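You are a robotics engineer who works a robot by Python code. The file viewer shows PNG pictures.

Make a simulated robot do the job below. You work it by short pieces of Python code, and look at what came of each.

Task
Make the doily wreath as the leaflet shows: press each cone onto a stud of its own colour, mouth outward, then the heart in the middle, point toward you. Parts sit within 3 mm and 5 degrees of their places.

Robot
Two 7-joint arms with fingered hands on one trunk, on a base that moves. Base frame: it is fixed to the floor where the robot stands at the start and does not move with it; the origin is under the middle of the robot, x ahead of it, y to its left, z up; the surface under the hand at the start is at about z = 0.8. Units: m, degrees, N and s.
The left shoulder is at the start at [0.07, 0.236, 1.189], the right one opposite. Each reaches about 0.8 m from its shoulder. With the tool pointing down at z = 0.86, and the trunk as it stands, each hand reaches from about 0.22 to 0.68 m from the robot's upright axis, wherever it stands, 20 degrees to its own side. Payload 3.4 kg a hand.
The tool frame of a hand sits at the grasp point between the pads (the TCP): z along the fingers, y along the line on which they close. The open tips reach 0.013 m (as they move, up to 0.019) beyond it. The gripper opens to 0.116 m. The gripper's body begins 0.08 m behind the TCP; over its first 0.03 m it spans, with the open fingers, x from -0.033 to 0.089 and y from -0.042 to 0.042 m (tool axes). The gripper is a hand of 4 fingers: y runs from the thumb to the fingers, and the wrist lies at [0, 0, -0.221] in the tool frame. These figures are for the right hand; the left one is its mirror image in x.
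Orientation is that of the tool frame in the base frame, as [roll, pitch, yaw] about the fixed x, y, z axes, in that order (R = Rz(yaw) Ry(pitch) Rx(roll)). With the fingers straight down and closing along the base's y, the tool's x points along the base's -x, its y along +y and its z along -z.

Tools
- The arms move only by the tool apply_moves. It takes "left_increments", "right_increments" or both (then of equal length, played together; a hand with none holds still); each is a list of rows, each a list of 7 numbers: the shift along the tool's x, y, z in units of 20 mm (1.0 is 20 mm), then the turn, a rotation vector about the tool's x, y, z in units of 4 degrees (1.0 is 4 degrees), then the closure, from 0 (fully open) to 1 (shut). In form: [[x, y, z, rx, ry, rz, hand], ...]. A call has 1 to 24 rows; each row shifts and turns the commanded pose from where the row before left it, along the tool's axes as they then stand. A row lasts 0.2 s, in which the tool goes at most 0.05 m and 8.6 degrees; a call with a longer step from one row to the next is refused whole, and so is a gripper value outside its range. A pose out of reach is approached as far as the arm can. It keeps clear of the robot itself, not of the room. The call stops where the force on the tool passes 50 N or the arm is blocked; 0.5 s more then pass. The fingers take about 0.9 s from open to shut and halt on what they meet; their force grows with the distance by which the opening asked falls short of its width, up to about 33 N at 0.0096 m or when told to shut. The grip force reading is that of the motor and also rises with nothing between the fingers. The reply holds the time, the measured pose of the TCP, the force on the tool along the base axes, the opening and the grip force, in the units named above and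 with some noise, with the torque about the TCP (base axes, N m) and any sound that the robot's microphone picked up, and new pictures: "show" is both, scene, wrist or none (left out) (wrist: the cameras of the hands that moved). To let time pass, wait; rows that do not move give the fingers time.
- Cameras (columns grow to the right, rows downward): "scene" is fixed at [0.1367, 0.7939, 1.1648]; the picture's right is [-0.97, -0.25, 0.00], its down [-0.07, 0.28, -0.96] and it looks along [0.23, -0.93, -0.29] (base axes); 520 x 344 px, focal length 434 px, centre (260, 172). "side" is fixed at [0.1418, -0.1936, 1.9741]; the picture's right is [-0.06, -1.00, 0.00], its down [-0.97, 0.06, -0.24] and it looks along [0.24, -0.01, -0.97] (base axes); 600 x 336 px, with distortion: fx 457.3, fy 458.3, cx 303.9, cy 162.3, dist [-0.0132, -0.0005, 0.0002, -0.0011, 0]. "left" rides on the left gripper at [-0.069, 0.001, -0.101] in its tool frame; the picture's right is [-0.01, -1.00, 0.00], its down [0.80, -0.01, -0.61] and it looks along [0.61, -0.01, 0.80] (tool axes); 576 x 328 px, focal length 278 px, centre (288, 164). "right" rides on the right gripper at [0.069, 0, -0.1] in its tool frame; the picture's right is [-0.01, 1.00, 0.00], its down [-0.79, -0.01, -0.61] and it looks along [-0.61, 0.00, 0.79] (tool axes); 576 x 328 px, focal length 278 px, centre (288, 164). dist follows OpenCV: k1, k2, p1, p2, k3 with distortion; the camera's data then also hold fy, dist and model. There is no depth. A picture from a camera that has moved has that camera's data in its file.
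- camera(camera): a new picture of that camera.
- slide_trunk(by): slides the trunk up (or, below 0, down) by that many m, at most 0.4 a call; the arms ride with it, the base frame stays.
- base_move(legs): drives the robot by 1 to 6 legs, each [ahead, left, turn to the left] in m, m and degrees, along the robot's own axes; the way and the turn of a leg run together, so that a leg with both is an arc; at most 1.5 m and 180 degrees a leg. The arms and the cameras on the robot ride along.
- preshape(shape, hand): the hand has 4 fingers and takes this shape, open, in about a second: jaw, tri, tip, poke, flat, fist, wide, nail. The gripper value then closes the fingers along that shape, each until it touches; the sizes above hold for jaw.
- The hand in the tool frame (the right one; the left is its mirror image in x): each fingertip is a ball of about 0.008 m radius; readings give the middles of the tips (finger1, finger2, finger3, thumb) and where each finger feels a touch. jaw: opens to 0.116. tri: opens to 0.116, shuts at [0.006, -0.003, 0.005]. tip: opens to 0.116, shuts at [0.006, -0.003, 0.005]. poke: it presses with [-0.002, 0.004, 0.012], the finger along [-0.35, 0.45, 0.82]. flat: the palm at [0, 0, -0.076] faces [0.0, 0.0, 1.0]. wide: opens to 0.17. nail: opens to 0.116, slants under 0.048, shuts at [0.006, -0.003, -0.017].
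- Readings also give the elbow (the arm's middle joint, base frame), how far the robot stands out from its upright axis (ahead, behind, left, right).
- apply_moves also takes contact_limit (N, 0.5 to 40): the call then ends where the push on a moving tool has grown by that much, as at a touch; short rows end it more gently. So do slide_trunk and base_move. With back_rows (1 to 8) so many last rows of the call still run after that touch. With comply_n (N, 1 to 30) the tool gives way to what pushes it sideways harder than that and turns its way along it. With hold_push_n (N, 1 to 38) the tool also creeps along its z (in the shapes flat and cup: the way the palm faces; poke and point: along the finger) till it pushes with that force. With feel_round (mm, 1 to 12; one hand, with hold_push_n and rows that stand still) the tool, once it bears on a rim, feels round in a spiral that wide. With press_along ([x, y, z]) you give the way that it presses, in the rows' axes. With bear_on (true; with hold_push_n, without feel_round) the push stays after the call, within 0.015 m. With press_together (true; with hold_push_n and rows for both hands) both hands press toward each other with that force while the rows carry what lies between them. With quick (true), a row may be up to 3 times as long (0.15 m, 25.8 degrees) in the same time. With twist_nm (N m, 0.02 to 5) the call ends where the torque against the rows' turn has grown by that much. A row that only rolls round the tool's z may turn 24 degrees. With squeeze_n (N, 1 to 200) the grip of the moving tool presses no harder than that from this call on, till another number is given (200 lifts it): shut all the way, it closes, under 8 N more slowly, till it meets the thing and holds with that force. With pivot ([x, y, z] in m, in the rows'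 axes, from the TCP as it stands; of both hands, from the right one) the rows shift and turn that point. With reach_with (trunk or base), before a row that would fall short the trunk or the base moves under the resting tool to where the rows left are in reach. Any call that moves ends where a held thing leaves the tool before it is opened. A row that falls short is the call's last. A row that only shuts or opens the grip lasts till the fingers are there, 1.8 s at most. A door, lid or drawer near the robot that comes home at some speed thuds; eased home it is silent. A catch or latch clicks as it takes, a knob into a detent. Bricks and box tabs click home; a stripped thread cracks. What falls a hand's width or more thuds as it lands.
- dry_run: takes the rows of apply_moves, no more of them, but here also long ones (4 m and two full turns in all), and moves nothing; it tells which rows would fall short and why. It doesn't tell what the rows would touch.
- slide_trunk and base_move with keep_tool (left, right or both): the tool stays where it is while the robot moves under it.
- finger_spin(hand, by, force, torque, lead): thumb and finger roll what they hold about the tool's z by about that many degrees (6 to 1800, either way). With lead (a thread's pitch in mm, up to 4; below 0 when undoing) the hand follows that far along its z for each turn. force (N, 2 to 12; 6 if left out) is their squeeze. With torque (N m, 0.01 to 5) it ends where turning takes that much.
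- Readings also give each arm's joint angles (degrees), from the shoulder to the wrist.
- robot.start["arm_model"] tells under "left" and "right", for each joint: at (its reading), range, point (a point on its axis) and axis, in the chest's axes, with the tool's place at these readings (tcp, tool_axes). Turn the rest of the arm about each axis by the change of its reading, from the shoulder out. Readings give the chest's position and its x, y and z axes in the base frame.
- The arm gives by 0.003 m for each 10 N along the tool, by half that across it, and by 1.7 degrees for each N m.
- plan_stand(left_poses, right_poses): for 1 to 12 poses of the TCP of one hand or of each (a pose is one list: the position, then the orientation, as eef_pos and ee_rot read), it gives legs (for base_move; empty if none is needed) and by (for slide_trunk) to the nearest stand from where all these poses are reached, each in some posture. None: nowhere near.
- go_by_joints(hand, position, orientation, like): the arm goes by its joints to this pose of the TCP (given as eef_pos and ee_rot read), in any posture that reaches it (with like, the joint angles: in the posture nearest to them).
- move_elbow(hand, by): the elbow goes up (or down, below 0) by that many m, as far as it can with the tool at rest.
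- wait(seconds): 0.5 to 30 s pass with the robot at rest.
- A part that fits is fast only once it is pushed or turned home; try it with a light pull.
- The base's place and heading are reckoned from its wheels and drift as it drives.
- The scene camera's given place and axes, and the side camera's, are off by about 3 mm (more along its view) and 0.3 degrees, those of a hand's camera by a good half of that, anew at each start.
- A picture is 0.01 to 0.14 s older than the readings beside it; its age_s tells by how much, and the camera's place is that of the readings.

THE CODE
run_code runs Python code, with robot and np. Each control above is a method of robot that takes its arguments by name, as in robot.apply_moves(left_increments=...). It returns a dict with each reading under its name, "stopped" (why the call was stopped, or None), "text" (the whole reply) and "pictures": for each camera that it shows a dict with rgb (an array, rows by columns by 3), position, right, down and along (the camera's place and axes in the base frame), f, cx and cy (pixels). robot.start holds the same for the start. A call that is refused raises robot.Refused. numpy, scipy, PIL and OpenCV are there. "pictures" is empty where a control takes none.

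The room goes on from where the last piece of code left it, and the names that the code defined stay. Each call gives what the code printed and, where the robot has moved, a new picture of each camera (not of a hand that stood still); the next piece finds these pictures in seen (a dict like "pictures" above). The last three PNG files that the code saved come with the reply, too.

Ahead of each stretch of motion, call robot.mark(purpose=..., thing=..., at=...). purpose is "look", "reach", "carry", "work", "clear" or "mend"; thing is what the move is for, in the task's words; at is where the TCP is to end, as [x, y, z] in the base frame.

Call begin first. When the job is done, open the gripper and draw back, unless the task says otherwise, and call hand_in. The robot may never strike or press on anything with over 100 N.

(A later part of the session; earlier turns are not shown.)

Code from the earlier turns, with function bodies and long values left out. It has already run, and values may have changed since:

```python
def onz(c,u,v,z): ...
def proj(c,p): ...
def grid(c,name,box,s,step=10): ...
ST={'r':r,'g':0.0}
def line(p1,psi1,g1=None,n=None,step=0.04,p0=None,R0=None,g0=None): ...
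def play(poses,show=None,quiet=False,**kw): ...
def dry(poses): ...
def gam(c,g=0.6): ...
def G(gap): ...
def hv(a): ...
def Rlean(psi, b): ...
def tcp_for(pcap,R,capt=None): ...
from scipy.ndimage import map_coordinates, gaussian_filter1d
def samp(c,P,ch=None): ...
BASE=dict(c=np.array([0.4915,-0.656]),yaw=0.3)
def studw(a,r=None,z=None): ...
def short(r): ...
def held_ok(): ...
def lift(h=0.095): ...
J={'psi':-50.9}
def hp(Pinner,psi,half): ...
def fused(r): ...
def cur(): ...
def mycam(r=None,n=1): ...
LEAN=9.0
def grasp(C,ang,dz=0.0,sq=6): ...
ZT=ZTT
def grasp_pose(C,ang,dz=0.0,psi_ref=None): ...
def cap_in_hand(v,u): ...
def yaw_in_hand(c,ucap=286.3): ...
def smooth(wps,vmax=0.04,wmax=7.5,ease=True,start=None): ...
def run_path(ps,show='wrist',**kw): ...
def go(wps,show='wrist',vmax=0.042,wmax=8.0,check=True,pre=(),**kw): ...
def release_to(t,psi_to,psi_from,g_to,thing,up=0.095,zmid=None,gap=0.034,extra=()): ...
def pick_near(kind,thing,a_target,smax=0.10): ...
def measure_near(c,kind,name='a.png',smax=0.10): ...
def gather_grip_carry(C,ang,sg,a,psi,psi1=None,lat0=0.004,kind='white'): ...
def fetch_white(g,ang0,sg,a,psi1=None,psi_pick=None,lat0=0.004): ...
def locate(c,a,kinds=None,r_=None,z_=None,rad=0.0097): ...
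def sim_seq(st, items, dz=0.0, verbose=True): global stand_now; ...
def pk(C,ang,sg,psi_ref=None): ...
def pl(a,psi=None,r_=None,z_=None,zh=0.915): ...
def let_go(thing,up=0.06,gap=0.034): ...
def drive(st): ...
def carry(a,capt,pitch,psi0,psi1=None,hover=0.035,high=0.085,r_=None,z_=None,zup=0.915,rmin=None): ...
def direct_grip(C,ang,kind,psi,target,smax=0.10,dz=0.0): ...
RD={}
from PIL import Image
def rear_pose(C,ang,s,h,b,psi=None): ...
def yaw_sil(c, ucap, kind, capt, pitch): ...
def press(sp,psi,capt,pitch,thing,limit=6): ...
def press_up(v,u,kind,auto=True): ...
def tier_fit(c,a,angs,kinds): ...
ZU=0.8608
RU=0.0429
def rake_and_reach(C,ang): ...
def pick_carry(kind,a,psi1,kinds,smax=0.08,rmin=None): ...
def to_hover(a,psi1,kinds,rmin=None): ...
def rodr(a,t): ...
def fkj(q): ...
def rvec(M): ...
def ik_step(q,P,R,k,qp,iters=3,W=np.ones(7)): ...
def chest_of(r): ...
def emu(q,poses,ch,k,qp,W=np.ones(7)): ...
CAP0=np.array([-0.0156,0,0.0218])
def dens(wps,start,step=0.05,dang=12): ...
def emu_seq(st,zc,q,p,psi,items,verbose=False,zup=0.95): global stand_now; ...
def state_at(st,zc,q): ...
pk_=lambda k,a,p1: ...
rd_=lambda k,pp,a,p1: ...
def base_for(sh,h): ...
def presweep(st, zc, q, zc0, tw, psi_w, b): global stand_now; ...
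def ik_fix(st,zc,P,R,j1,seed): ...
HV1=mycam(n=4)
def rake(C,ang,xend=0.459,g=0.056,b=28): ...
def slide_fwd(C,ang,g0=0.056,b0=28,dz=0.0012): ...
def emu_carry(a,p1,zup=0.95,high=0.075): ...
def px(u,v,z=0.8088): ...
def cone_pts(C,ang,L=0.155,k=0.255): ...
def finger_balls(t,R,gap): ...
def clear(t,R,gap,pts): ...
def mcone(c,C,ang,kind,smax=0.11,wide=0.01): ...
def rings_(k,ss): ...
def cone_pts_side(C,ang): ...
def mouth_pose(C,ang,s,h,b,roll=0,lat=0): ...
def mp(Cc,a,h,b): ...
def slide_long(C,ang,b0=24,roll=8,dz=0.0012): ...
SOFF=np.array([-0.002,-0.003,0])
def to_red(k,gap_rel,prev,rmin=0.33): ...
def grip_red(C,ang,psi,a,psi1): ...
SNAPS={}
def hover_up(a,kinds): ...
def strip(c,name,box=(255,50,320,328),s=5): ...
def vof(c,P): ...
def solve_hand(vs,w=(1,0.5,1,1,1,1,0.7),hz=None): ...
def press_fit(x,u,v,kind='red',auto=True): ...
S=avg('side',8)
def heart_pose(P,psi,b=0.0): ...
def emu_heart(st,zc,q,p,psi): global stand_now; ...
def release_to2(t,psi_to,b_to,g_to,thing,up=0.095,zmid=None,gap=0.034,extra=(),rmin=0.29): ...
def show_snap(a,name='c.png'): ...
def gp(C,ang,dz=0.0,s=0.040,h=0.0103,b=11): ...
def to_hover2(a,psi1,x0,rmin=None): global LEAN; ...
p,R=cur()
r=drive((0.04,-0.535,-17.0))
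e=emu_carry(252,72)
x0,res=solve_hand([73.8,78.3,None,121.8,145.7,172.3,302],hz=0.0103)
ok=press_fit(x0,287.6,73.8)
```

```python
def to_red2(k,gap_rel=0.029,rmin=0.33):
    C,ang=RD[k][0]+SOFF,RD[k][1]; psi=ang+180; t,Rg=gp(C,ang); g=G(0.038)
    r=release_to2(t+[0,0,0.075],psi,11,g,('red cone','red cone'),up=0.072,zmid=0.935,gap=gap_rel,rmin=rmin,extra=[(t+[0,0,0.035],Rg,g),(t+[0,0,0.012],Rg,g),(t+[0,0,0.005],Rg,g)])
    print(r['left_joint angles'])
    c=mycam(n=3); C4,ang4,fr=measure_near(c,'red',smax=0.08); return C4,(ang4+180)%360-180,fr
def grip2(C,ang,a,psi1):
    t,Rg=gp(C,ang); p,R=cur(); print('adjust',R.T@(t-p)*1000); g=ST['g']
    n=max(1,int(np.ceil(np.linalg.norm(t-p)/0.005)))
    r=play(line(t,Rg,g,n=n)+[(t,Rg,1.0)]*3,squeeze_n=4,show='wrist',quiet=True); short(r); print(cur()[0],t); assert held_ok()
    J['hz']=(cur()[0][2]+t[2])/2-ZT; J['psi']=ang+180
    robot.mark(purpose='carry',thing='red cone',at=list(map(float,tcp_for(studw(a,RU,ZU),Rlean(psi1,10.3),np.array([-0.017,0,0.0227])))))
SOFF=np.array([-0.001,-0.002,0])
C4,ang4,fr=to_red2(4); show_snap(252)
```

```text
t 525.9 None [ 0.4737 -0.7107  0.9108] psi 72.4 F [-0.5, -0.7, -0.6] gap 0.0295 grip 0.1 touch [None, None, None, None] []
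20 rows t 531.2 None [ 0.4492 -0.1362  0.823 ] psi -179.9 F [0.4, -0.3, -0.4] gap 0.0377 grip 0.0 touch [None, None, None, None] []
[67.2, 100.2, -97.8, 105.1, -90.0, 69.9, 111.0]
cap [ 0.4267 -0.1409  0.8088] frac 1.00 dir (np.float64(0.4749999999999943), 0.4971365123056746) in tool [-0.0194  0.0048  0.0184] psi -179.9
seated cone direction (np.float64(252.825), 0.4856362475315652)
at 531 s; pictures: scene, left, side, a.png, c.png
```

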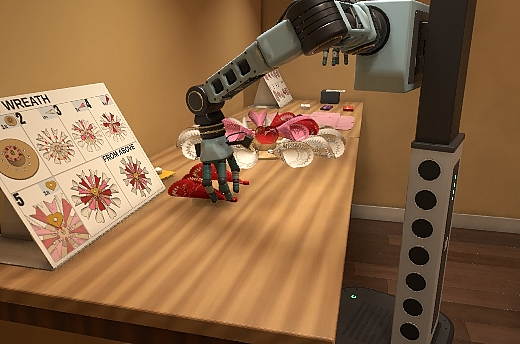

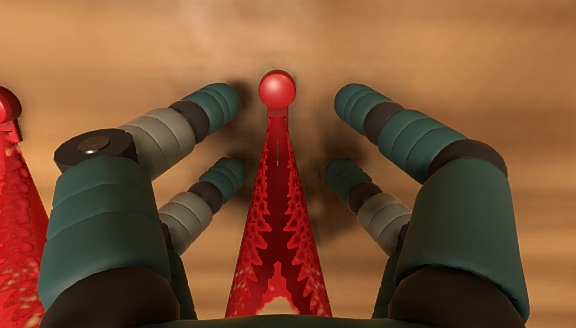

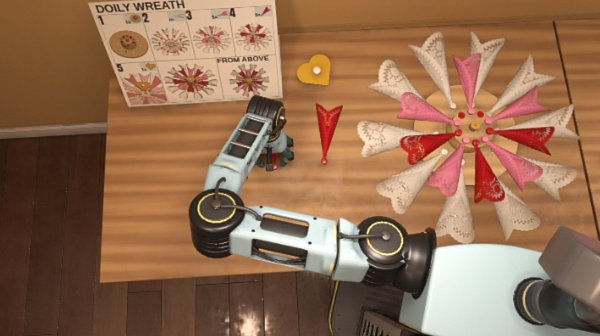

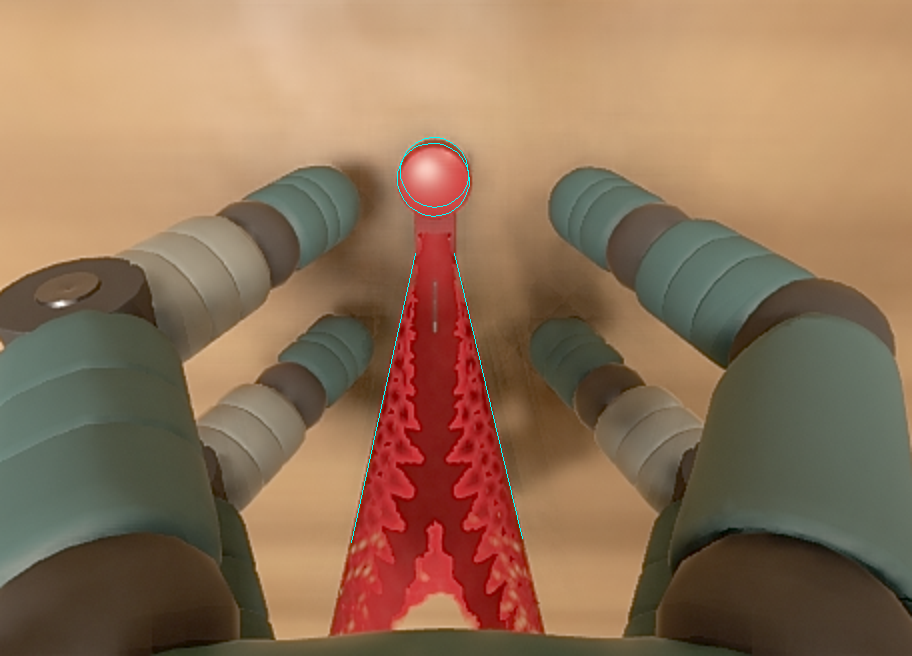

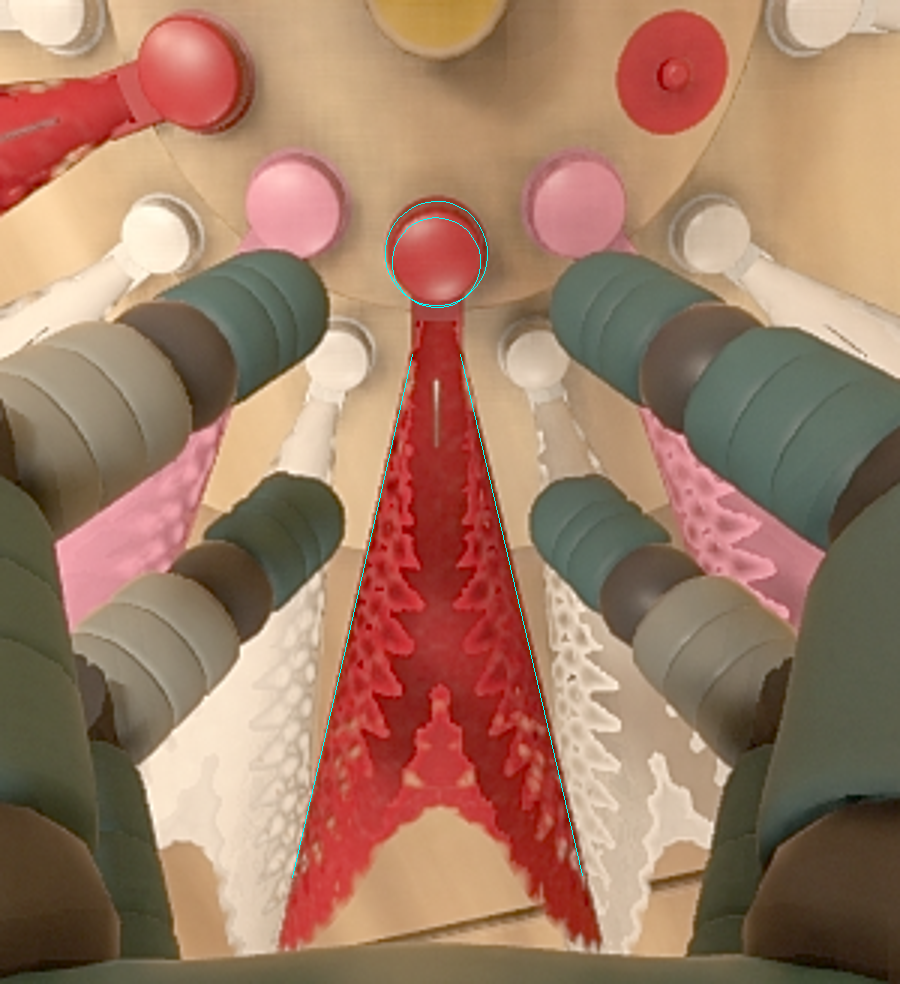

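```python
SOFF=C4-RD[4][0]; SOFF[2]=0; print(SOFF)
grip2(C4,ang4,324,144)
e=emu_carry(324,144); assert e<0.002
to_hover2(324,144,np.array([-0.0168,0.0227,10.4]))
```

```text
[ 0.0003 -0.0067  0.    ]
adjust [0.4258 4.0581 3.5125]
t 537.5 None [ 0.448  -0.1396  0.8186] psi -179.5 F [-1.1, 0.4, 1.3] gap 0.0066 grip 3.9 touch [None, [0.0207, 0.013, 0.0038], [0.0204, -0.0089, 0.0047], None] []
[ 0.448  -0.1396  0.8192] [ 0.449  -0.1402  0.8196]
emu 0.0 [ 77.  -2. -88.  47. -97.  90. 121.] minJ1 70.0
21 rows t 542.6 None [ 0.542  -0.6904  0.9134] psi 143.9 F [-0.6, -0.1, 0.1] gap 0.0065 grip 4.0 touch [None, [0.0207, 0.0115, 0.0047], [0.0199, -0.0093, 0.0039], None] []
[82.3, -3.0, -87.5, 45.3, -92.1, 95.8, 119.4]
   own ring (array([ 0.5245, -0.6773,  0.8608]), 0.74, 0.21)
   ring 252 red 0.57 0.14 -> [ 0.5242 -0.6771  0.8608]
   ring 396 red 0.74 0.18 -> [ 0.5241 -0.6772  0.8608]
   ring 288 pink 0.82 0.09 -> [ 0.5243 -0.6769  0.8608]
   ring 360 pink 0.78 0.1 -> [ 0.5241 -0.6772  0.8608]
every row is in reach
at 543 s; pictures: scene, left, side, c.png, a.png, b.png
```

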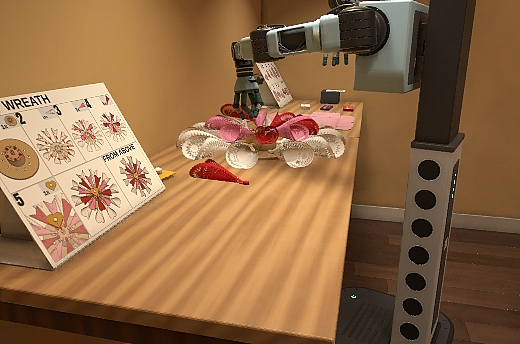

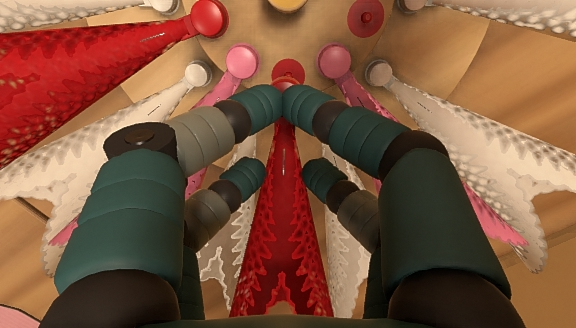

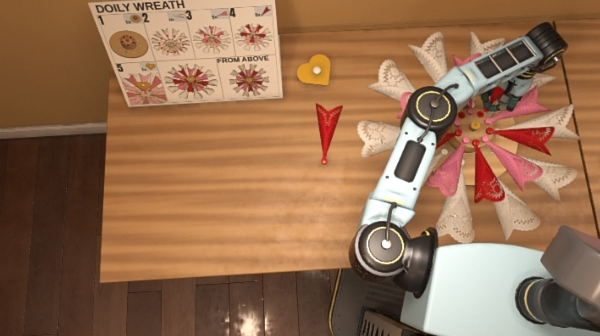

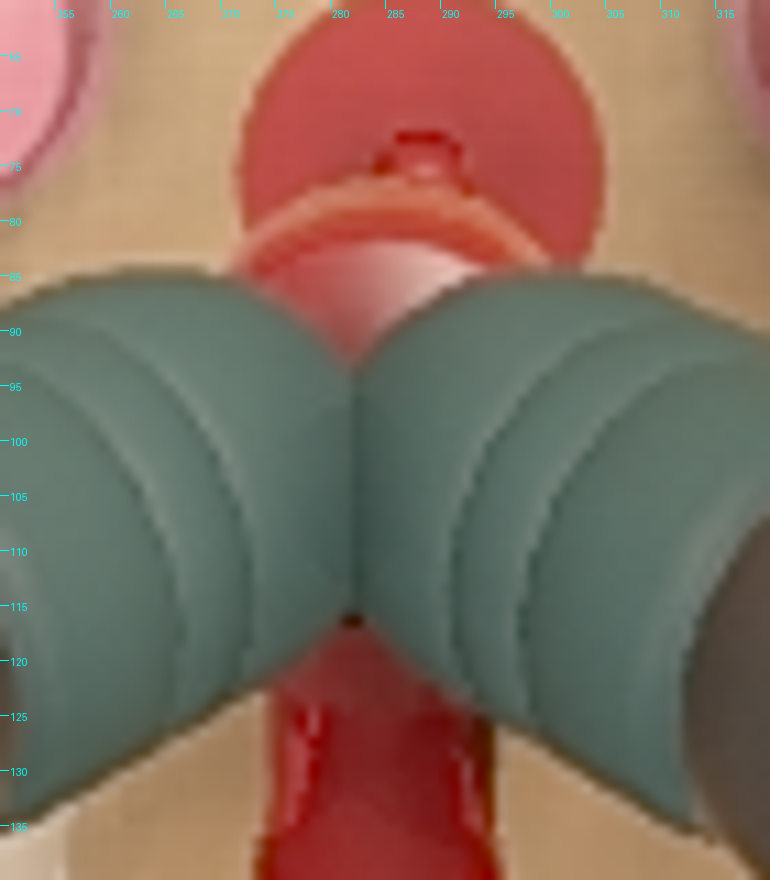

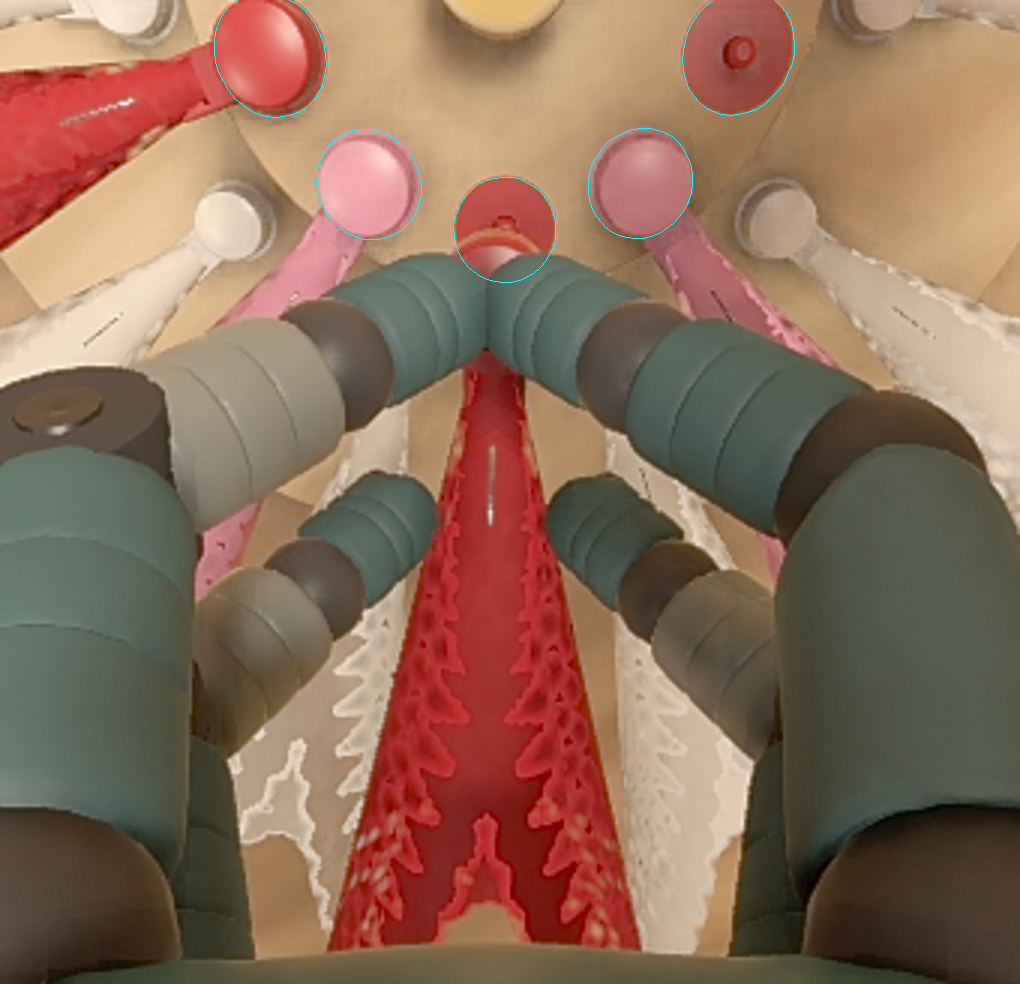

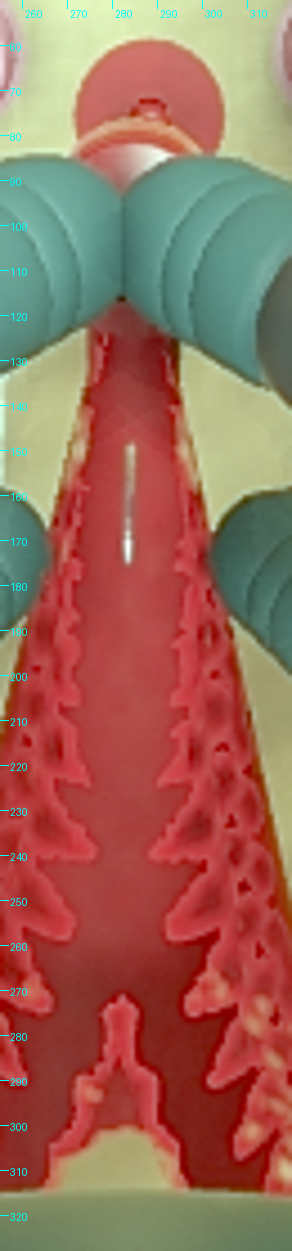

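```python
x0,res=solve_hand([76,80.5,116.5,124,148,175,300.3],hz=0.0103); print(x0,res)
J['sp']=np.array([0.5243,-0.6771,ZU]); cc_=(J['sp']-hv(324.7)*RU)[:2]; print(cc_); BASE['c']=0.5*(BASE['c']+cc_)
ok=press_fit(x0,285.3,76); print(ok); assert ok
C4,ang4,fr=to_red2(5); show_snap(324)
```

```text
[-0.0162  0.0216  9.2879] [-0.5 -0.2  0.1  0.4 -0.2  0.4  0.1  0.4]
[ 0.4893 -0.6523]
capt [-0.0162  0.001   0.0216] 9.28794503983751 yaw -0.6000000000004206 0.3999989920703105
t 545.7 stopped in row 12 (left hand): the force on the tool changed by as much as was asked; the commanded pose now lies on the row's line, as far along as the tool got [ 0.5419 -0.6863  0.8827] psi 145.1 F [-2.1, 1.1, 3.0] gap 0.0069 grip 3.2 touch [None, [0.0202, 0.0125, 0.0048], [0.0194, -0.0089, 0.0037], [-0.0153, -0.0035, 0.0095]] []
   cap-stud mm [1.0197 1.1034 3.934 ]
t 549.8 stop stopped in row 3 (left hand): it sank and bears again, or is held from two sides; the commanded pose is now the measured one pos [ 0.5415 -0.6866  0.8801] rot [-179.9, 9.0, -35.0] psi 145.0 F [-1.3, 1.5, 2.6] T [0.01, 0.06, -0.01] gap 0.007 grip 4.3
  tips [[-0.0181, 0.0094, 0.0028], [0.0186, 0.0177, 0.0052], [0.0194, -0.0153, 0.0048], [-0.0188, -0.005, 0.0027]] q [79.1, -0.9, -89.2, 48.6, -94.2, 91.1, 121.7] chest [0.0437, -0.5372, 1.1895]
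  >> left_touch: [-, [0.0196, 0.0107, 0.0042], [0.0198, -0.0093, 0.004], [-0.0157, -0.0027, 0.0086]]
  >> left joints allow a turn about the tool's z of: [290.0, -50.0]
  >> the left tool went since the first touch: [-0.0009, 0.0004, -0.0026]
  >> heard: snap
  >> stopped in row 3 (left hand): it sank and bears again, or is held from two sides; the commanded pose is now the measured one
True
t 551.9 None [ 0.5424 -0.6866  0.9081] psi 145.2 F [-0.3, 1.0, 0.1] gap 0.0278 grip 0.1 touch [None, None, None, None] []
15 rows t 555.6 None [ 0.4557 -0.2723  0.826 ] psi 171.3 F [-0.4, 0.2, -0.2] gap 0.0349 grip 0.1 touch [None, None, None, None] []
[63.1, 85.5, -89.7, 116.0, -96.6, 75.6, 129.1]
cap [ 0.4332 -0.2699  0.8088] frac 1.00 dir (np.float64(352.175), 0.4914328284967445) in tool [-0.019   0.0009  0.0204] psi 171.3
seated cone direction (np.float64(326.2), 0.4941696796556613)
at 556 s; pictures: scene, left, side, a.png, c.png
```

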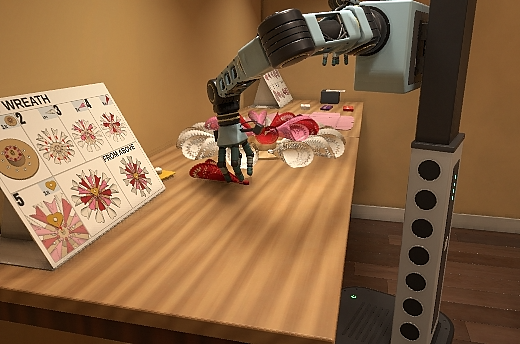

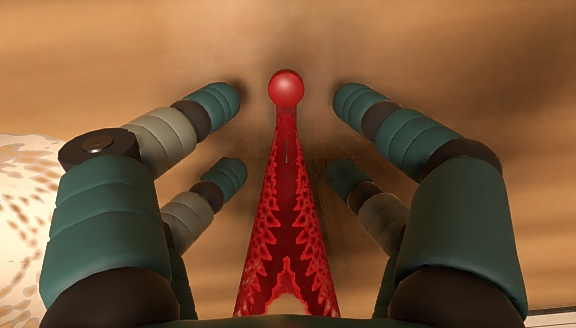

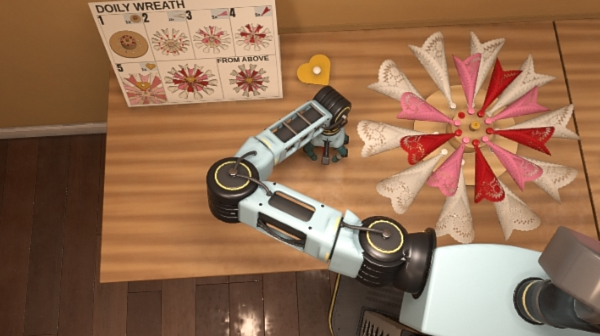

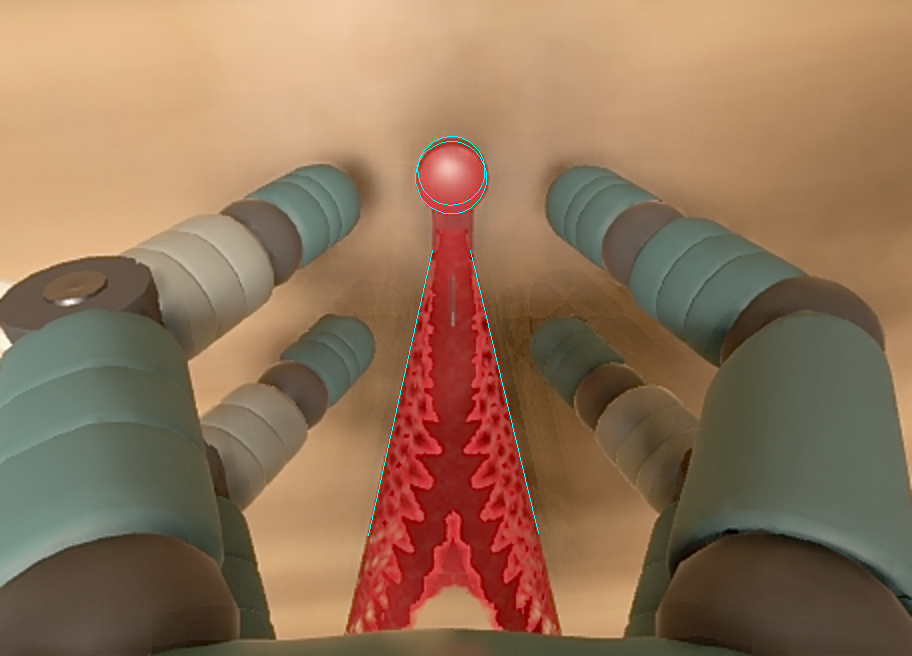

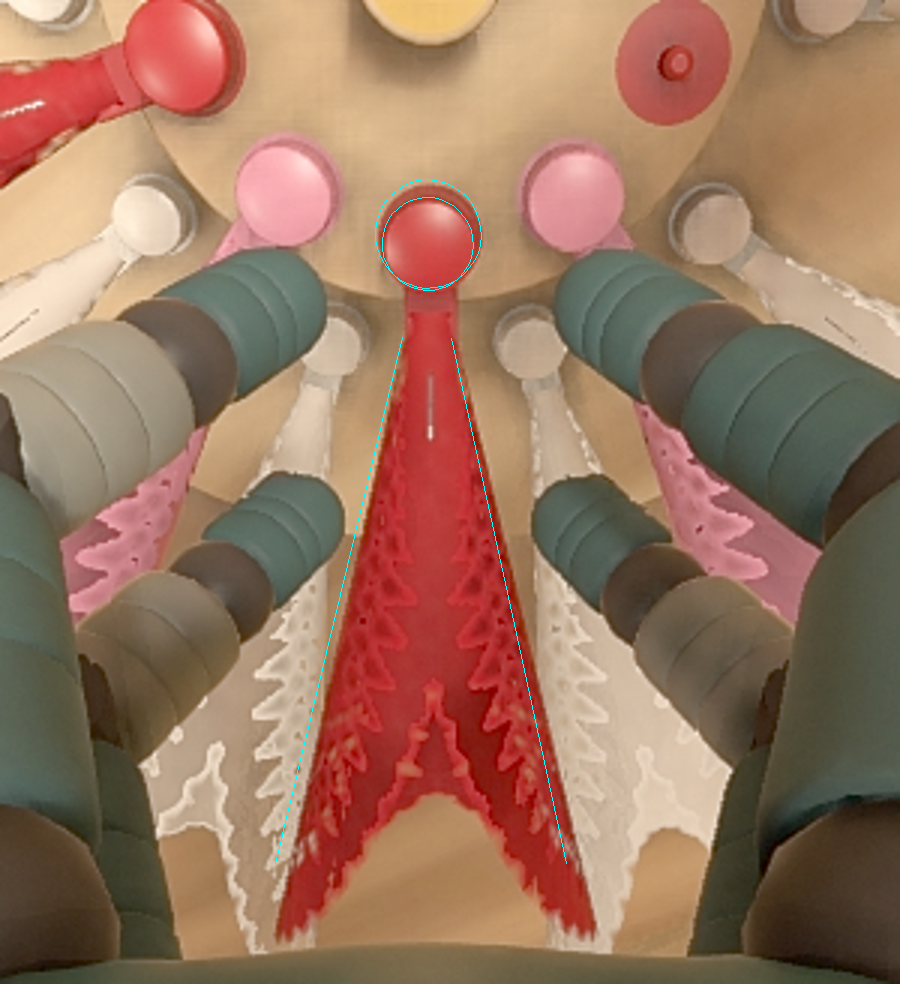

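```python
grip2(C4,ang4,36,-144)
e=emu_carry(36,216)
psi_last=216 if e<0.001 else -144
if psi_last<0: e=emu_carry(36,-144); assert e<0.002
to_hover2(36,psi_last,np.array([-0.0165,0.0222,9.9]))
```

```text
adjust [0.7776 0.1105 5.5479]
t 558.1 None [ 0.456  -0.2731  0.8206] psi 171.9 F [0.6, 1.1, 0.3] gap 0.0023 grip 4.2 touch [None, [0.02, 0.0097, 0.0043], [0.0203, -0.0111, 0.0029], None] []
[ 0.456  -0.2731  0.8198] [ 0.4554 -0.2724  0.8196]
emu 0.0151 [  69.   21.  -75.   75. -103.   89.  172.] minJ1 67.0
emu 0.0 [  76.   24.  -87.   79.  -94.   83. -162.] minJ1 67.0
47 rows t 569.3 None [ 0.5402 -0.6146  0.9152] psi -144.3 F [1.1, -0.1, -0.6] gap 0.0019 grip 4.4 touch [None, [0.0198, 0.0099, 0.004], [0.0197, -0.0102, 0.0042], None] []
[80.2, 26.5, -86.0, 81.9, -89.7, 85.1, -162.6]
   own ring (array([ 0.5243, -0.6285,  0.8608]), 0.61, 0.16)
   ring -36 red 0.54 0.15 -> [ 0.5242 -0.629   0.8608]
   ring 108 red 0.33 0.22 -> [ 0.5222 -0.6276  0.8608]
   ring 0 pink 0.74 0.11 -> [ 0.5241 -0.6287  0.8608]
   ring 72 pink 0.79 0.13 -> [ 0.524  -0.6287  0.8608]
every row is in reach
at 569 s; pictures: scene, left, side, c.png, a.png, b.png
```

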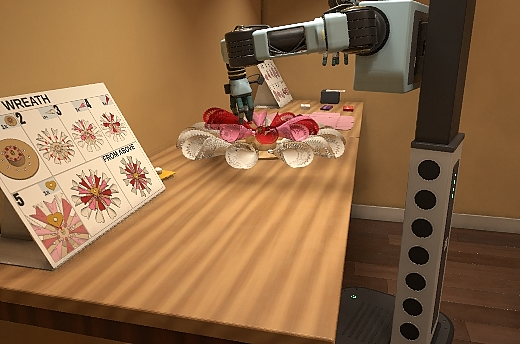

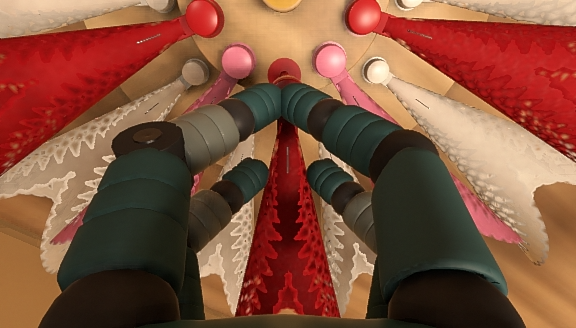

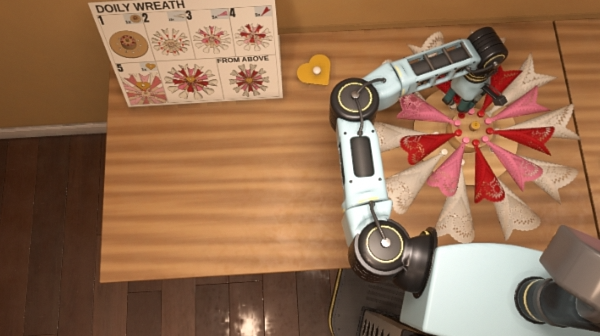

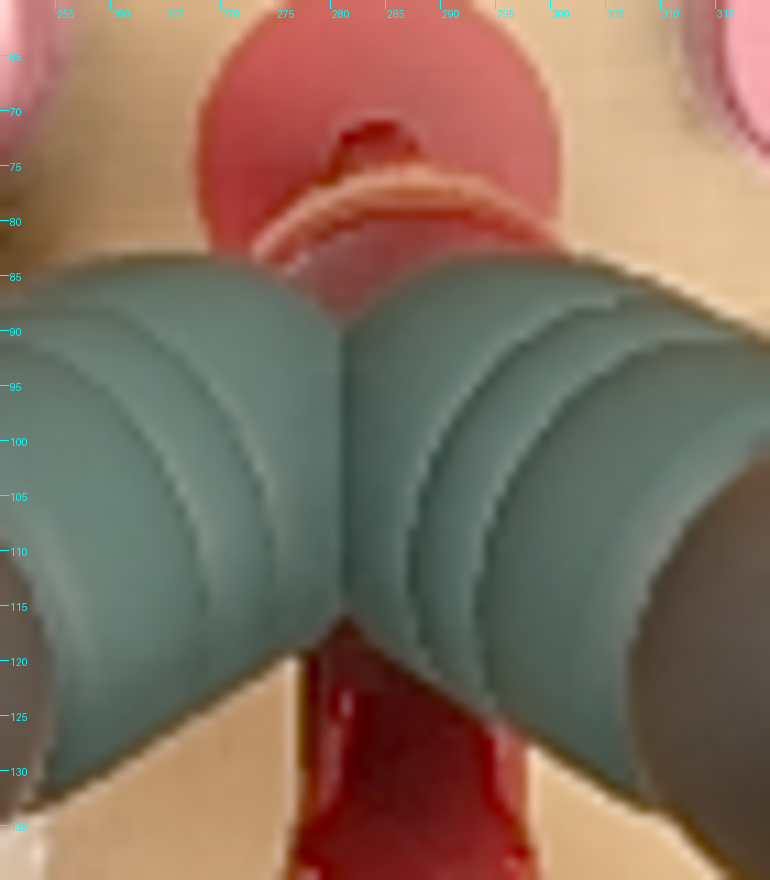

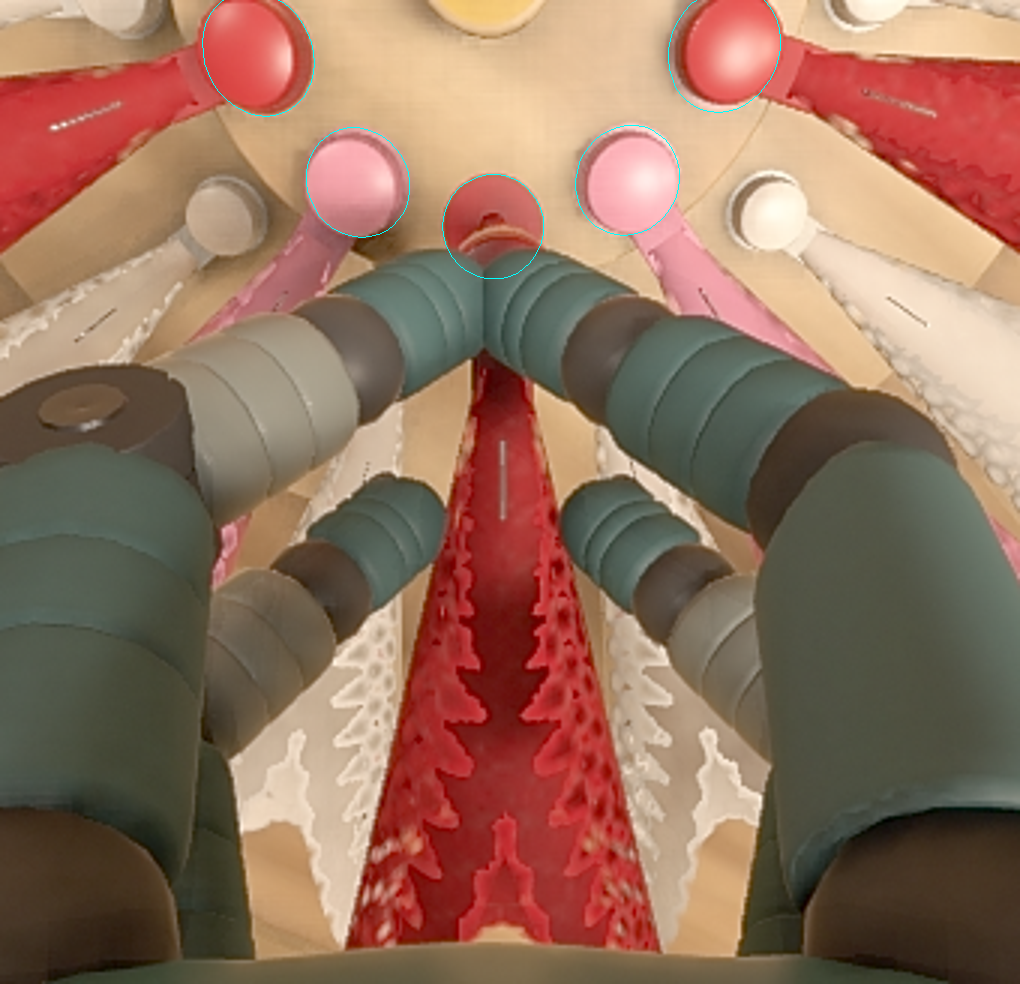

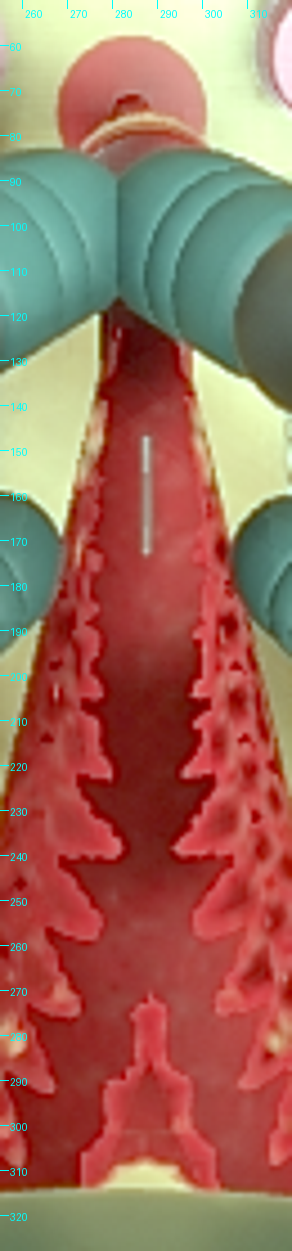

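```python
x0,res=solve_hand([74.7,78.7,None,122.5,146.3,173.2,307.5],hz=0.0103); print(x0,res)
J['sp']=np.array([0.52415,-0.6287,ZU]); cc_=(J['sp']-hv(36.7)*RU)[:2]; print(cc_); BASE['c']=(2*BASE['c']+cc_)/3
ok=press_fit(x0,287.4,74.7); print(ok); assert ok
grid(gam(SNAPS[180]),'a.png',(250,0,330,45),12,5)
```

```text
[-0.0159  0.0234 12.1924] [-0.2 -0.4  0.4 -0.3  0.4  0.   0.3]
[ 0.4898 -0.6543]
capt [-0.0159  0.0001  0.0234] 12.192405278845673 yaw 0.5499999999994998 0.3999851258572862
t 572.6 stopped in row 12 (left hand): the force on the tool changed by as much as was asked; the commanded pose now lies on the row's line, as far along as the tool got [ 0.5419 -0.6171  0.8802] psi -143.7 F [-0.9, -0.6, 1.5] gap 0.0023 grip 4.2 touch [None, [0.0201, 0.0101, 0.004], [0.0196, -0.0107, 0.0042], None] ['heard: snap']
   cap-stud mm [ 1.1758 -0.5483 -0.1454]
True
at 573 s; pictures: scene, left, side, a.png
```

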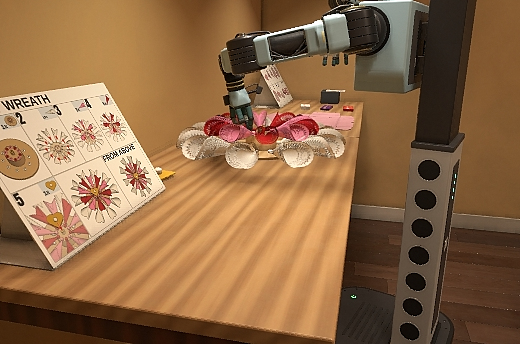

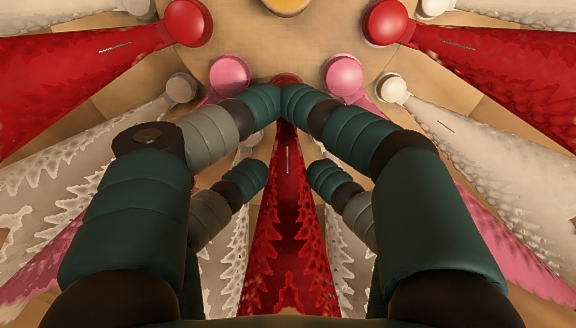

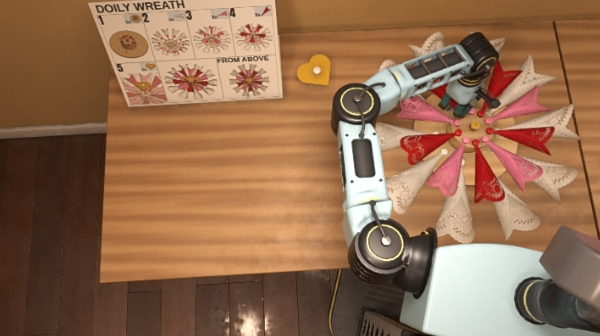

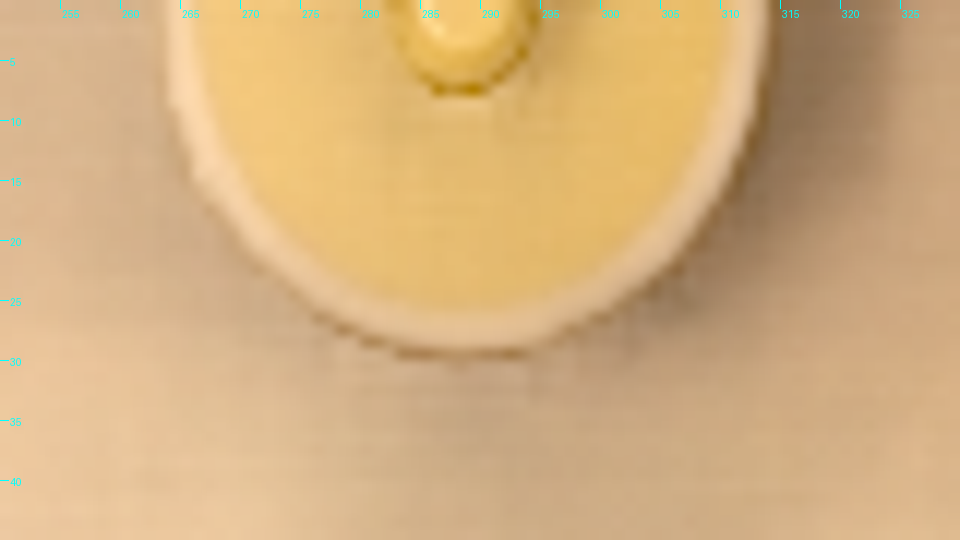

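```python
ZP=0.881
HP=np.array([0.688,-0.2665,0.8178])
t,Rh=heart_pose(HP,35.9); g=G(0.044)
r=release_to2(t+[0,0,0.085],35.9,0,g,('red cone','heart'),up=0.072,zmid=0.945,gap=0.029,rmin=0.33,extra=[(t+[0,0,0.04],Rh,g)])
print(r['left_joint angles']); show_snap(36)
HV2=mycam(n=4); grid(gam(HV2),'a.png',(140,0,440,230),4,10)
```

```text
t 574.5 None [ 0.5422 -0.6173  0.9102] psi -143.7 F [0.5, -0.5, -0.6] gap 0.0306 grip 0.1 touch [None, None, None, None] []
26 rows t 580.8 None [ 0.6721 -0.277   0.8614] psi 36.0 F [-0.1, -0.2, -0.8] gap 0.0434 grip 0.0 touch [None, None, None, None] []
[72.4, 58.7, -83.3, 68.9, -95.3, 79.0, -27.0]
seated cone direction (np.float64(36.075), 0.45498500300911726)
at 581 s; pictures: scene, left, side, c.png, a.png
```

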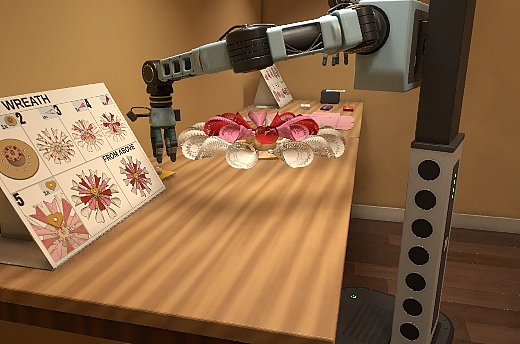

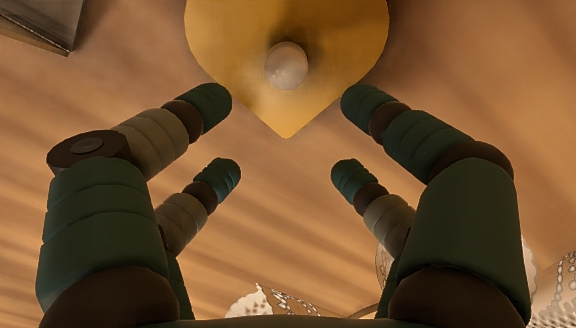

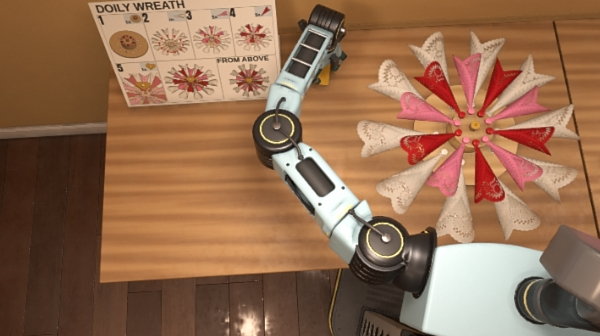

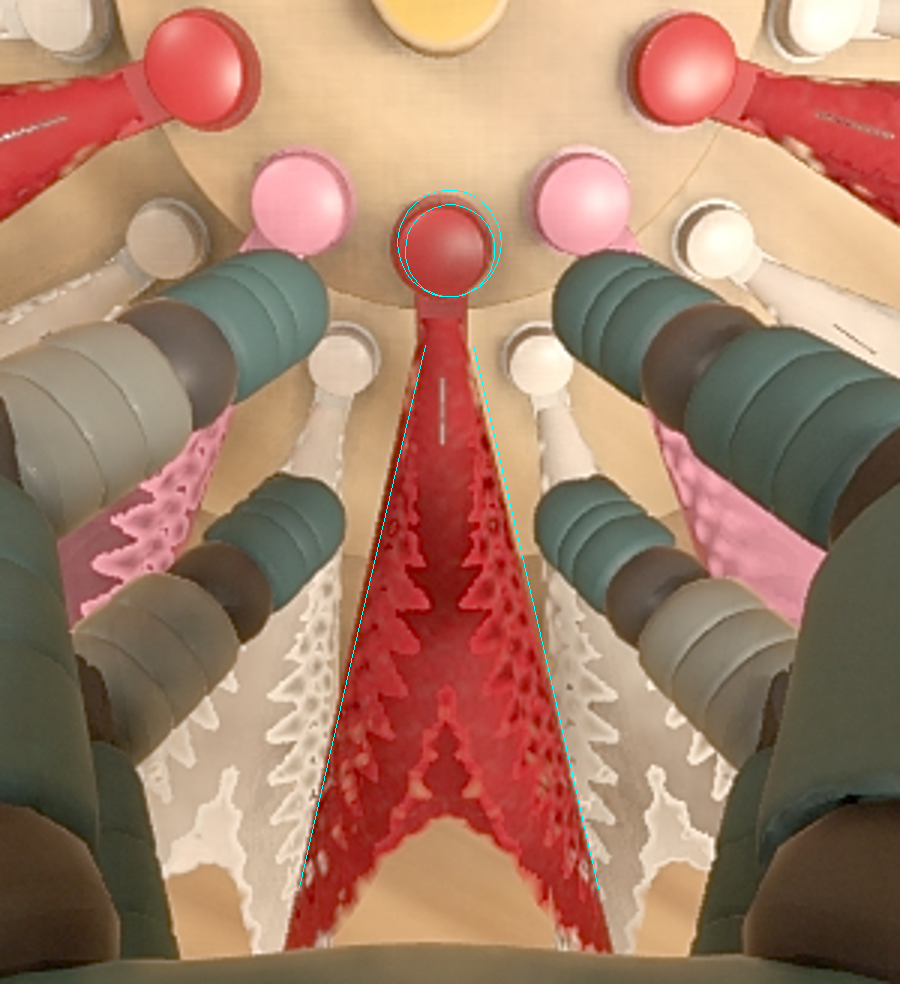

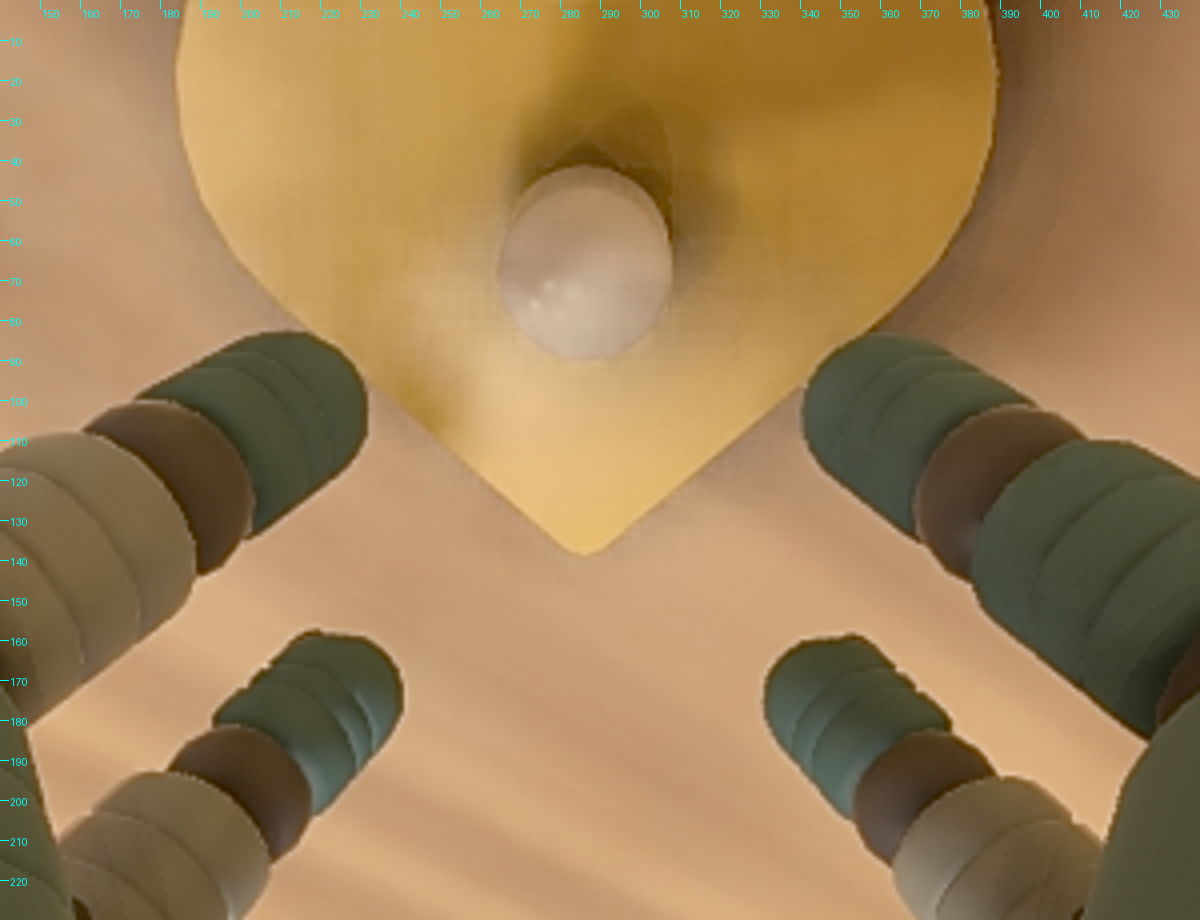

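```python
def enh(c,box,s):
    a=np.asarray(c['rgb'],float)[box[1]:box[3],box[0]:box[2]]; lo,hi=np.percentile(a,1,axis=(0,1)),np.percentile(a,99.5,axis=(0,1))
    return Image.fromarray((255*np.clip((a-lo)/(hi-lo),0,1)).astype('uint8')).resize(((box[2]-box[0])*s,(box[3]-box[1])*s),Image.BICUBIC)
HV2=mycam(n=10)
q=proj(SNAPS[108],np.array([HP]))[0]; print(q)
im=Image.new('RGB',(1400,640))
im.paste(enh(HV2,(256,32,316,96),10),(0,0)); im.paste(enh(HV1,(406,52,452,98),9),(600,0))
u,v=int(q[0]),int(q[1]); bx=(max(u-22,0),max(v-24,0),max(u-22,0)+48,min(v+24,328)); print(bx)
im.paste(enh(SNAPS[108],bx,8),(1015,0)); im.save('a.png')
for z in (0.806,0.808,0.810):
    a=onz(HV2,286,138.8,z); l=onz(HV2,184,18,z); rr=onz(HV2,389.7,20,z); print(z,a,'width',np.linalg.norm(l-rr))
# width of the heart in the side picture and in the earlier hand picture, across the two lobes
def outline(c,P,z,rmax=0.07):
    out=[]
    for a in np.arange(0,360,3):
        rs=np.arange(0.016,rmax,0.0002); X=np.array([P[0],P[1],z])+np.outer(rs,hv(a)); f=samp(c,X); 
        gq=np.log(f[:,1]+5)-np.log(f[:,2]+5); gq=gaussian_filter1d(np.nan_to_num(gq),2); d=-np.diff(gq); k=d.argmax()
        out.append((a,rs[k],d[k]))
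    return np.array(out)
for nm,c_,P in (('side',S,np.array([0.6885,-0.2619])),('hv1',HV1,np.array([0.6883,-0.2624]))):
    for z in (0.806,0.808,0.810):
        o=outline(c_,P,z); X=o[:,1][:,None]*np.array([hv(a-36)[:2] for a in o[:,0]]); print(nm,z,np.ptp(X[:,1]).round(4),X[:,0].min().round(4),X[:,0].max().round(4))
```

```text
[ 25.5107 299.6942]
(3, 275, 51, 323)
0.806 [ 0.6473 -0.294   0.806 ] width 0.10353546588496383
0.808 [ 0.6483 -0.2933  0.808 ] width 0.10220314360831374
0.81 [ 0.6494 -0.2926  0.81  ] width 0.10087082133166372
side 0.806 0.1097 -0.0501 0.0466
side 0.808 0.1096 -0.0495 0.0457
side 0.81 0.1097 -0.0503 0.0449
hv1 0.806 0.107 -0.0502 0.0453
hv1 0.808 0.1066 -0.0508 0.044
hv1 0.81 0.1064 -0.0512 0.0428
at 581 s; pictures: a.png
```

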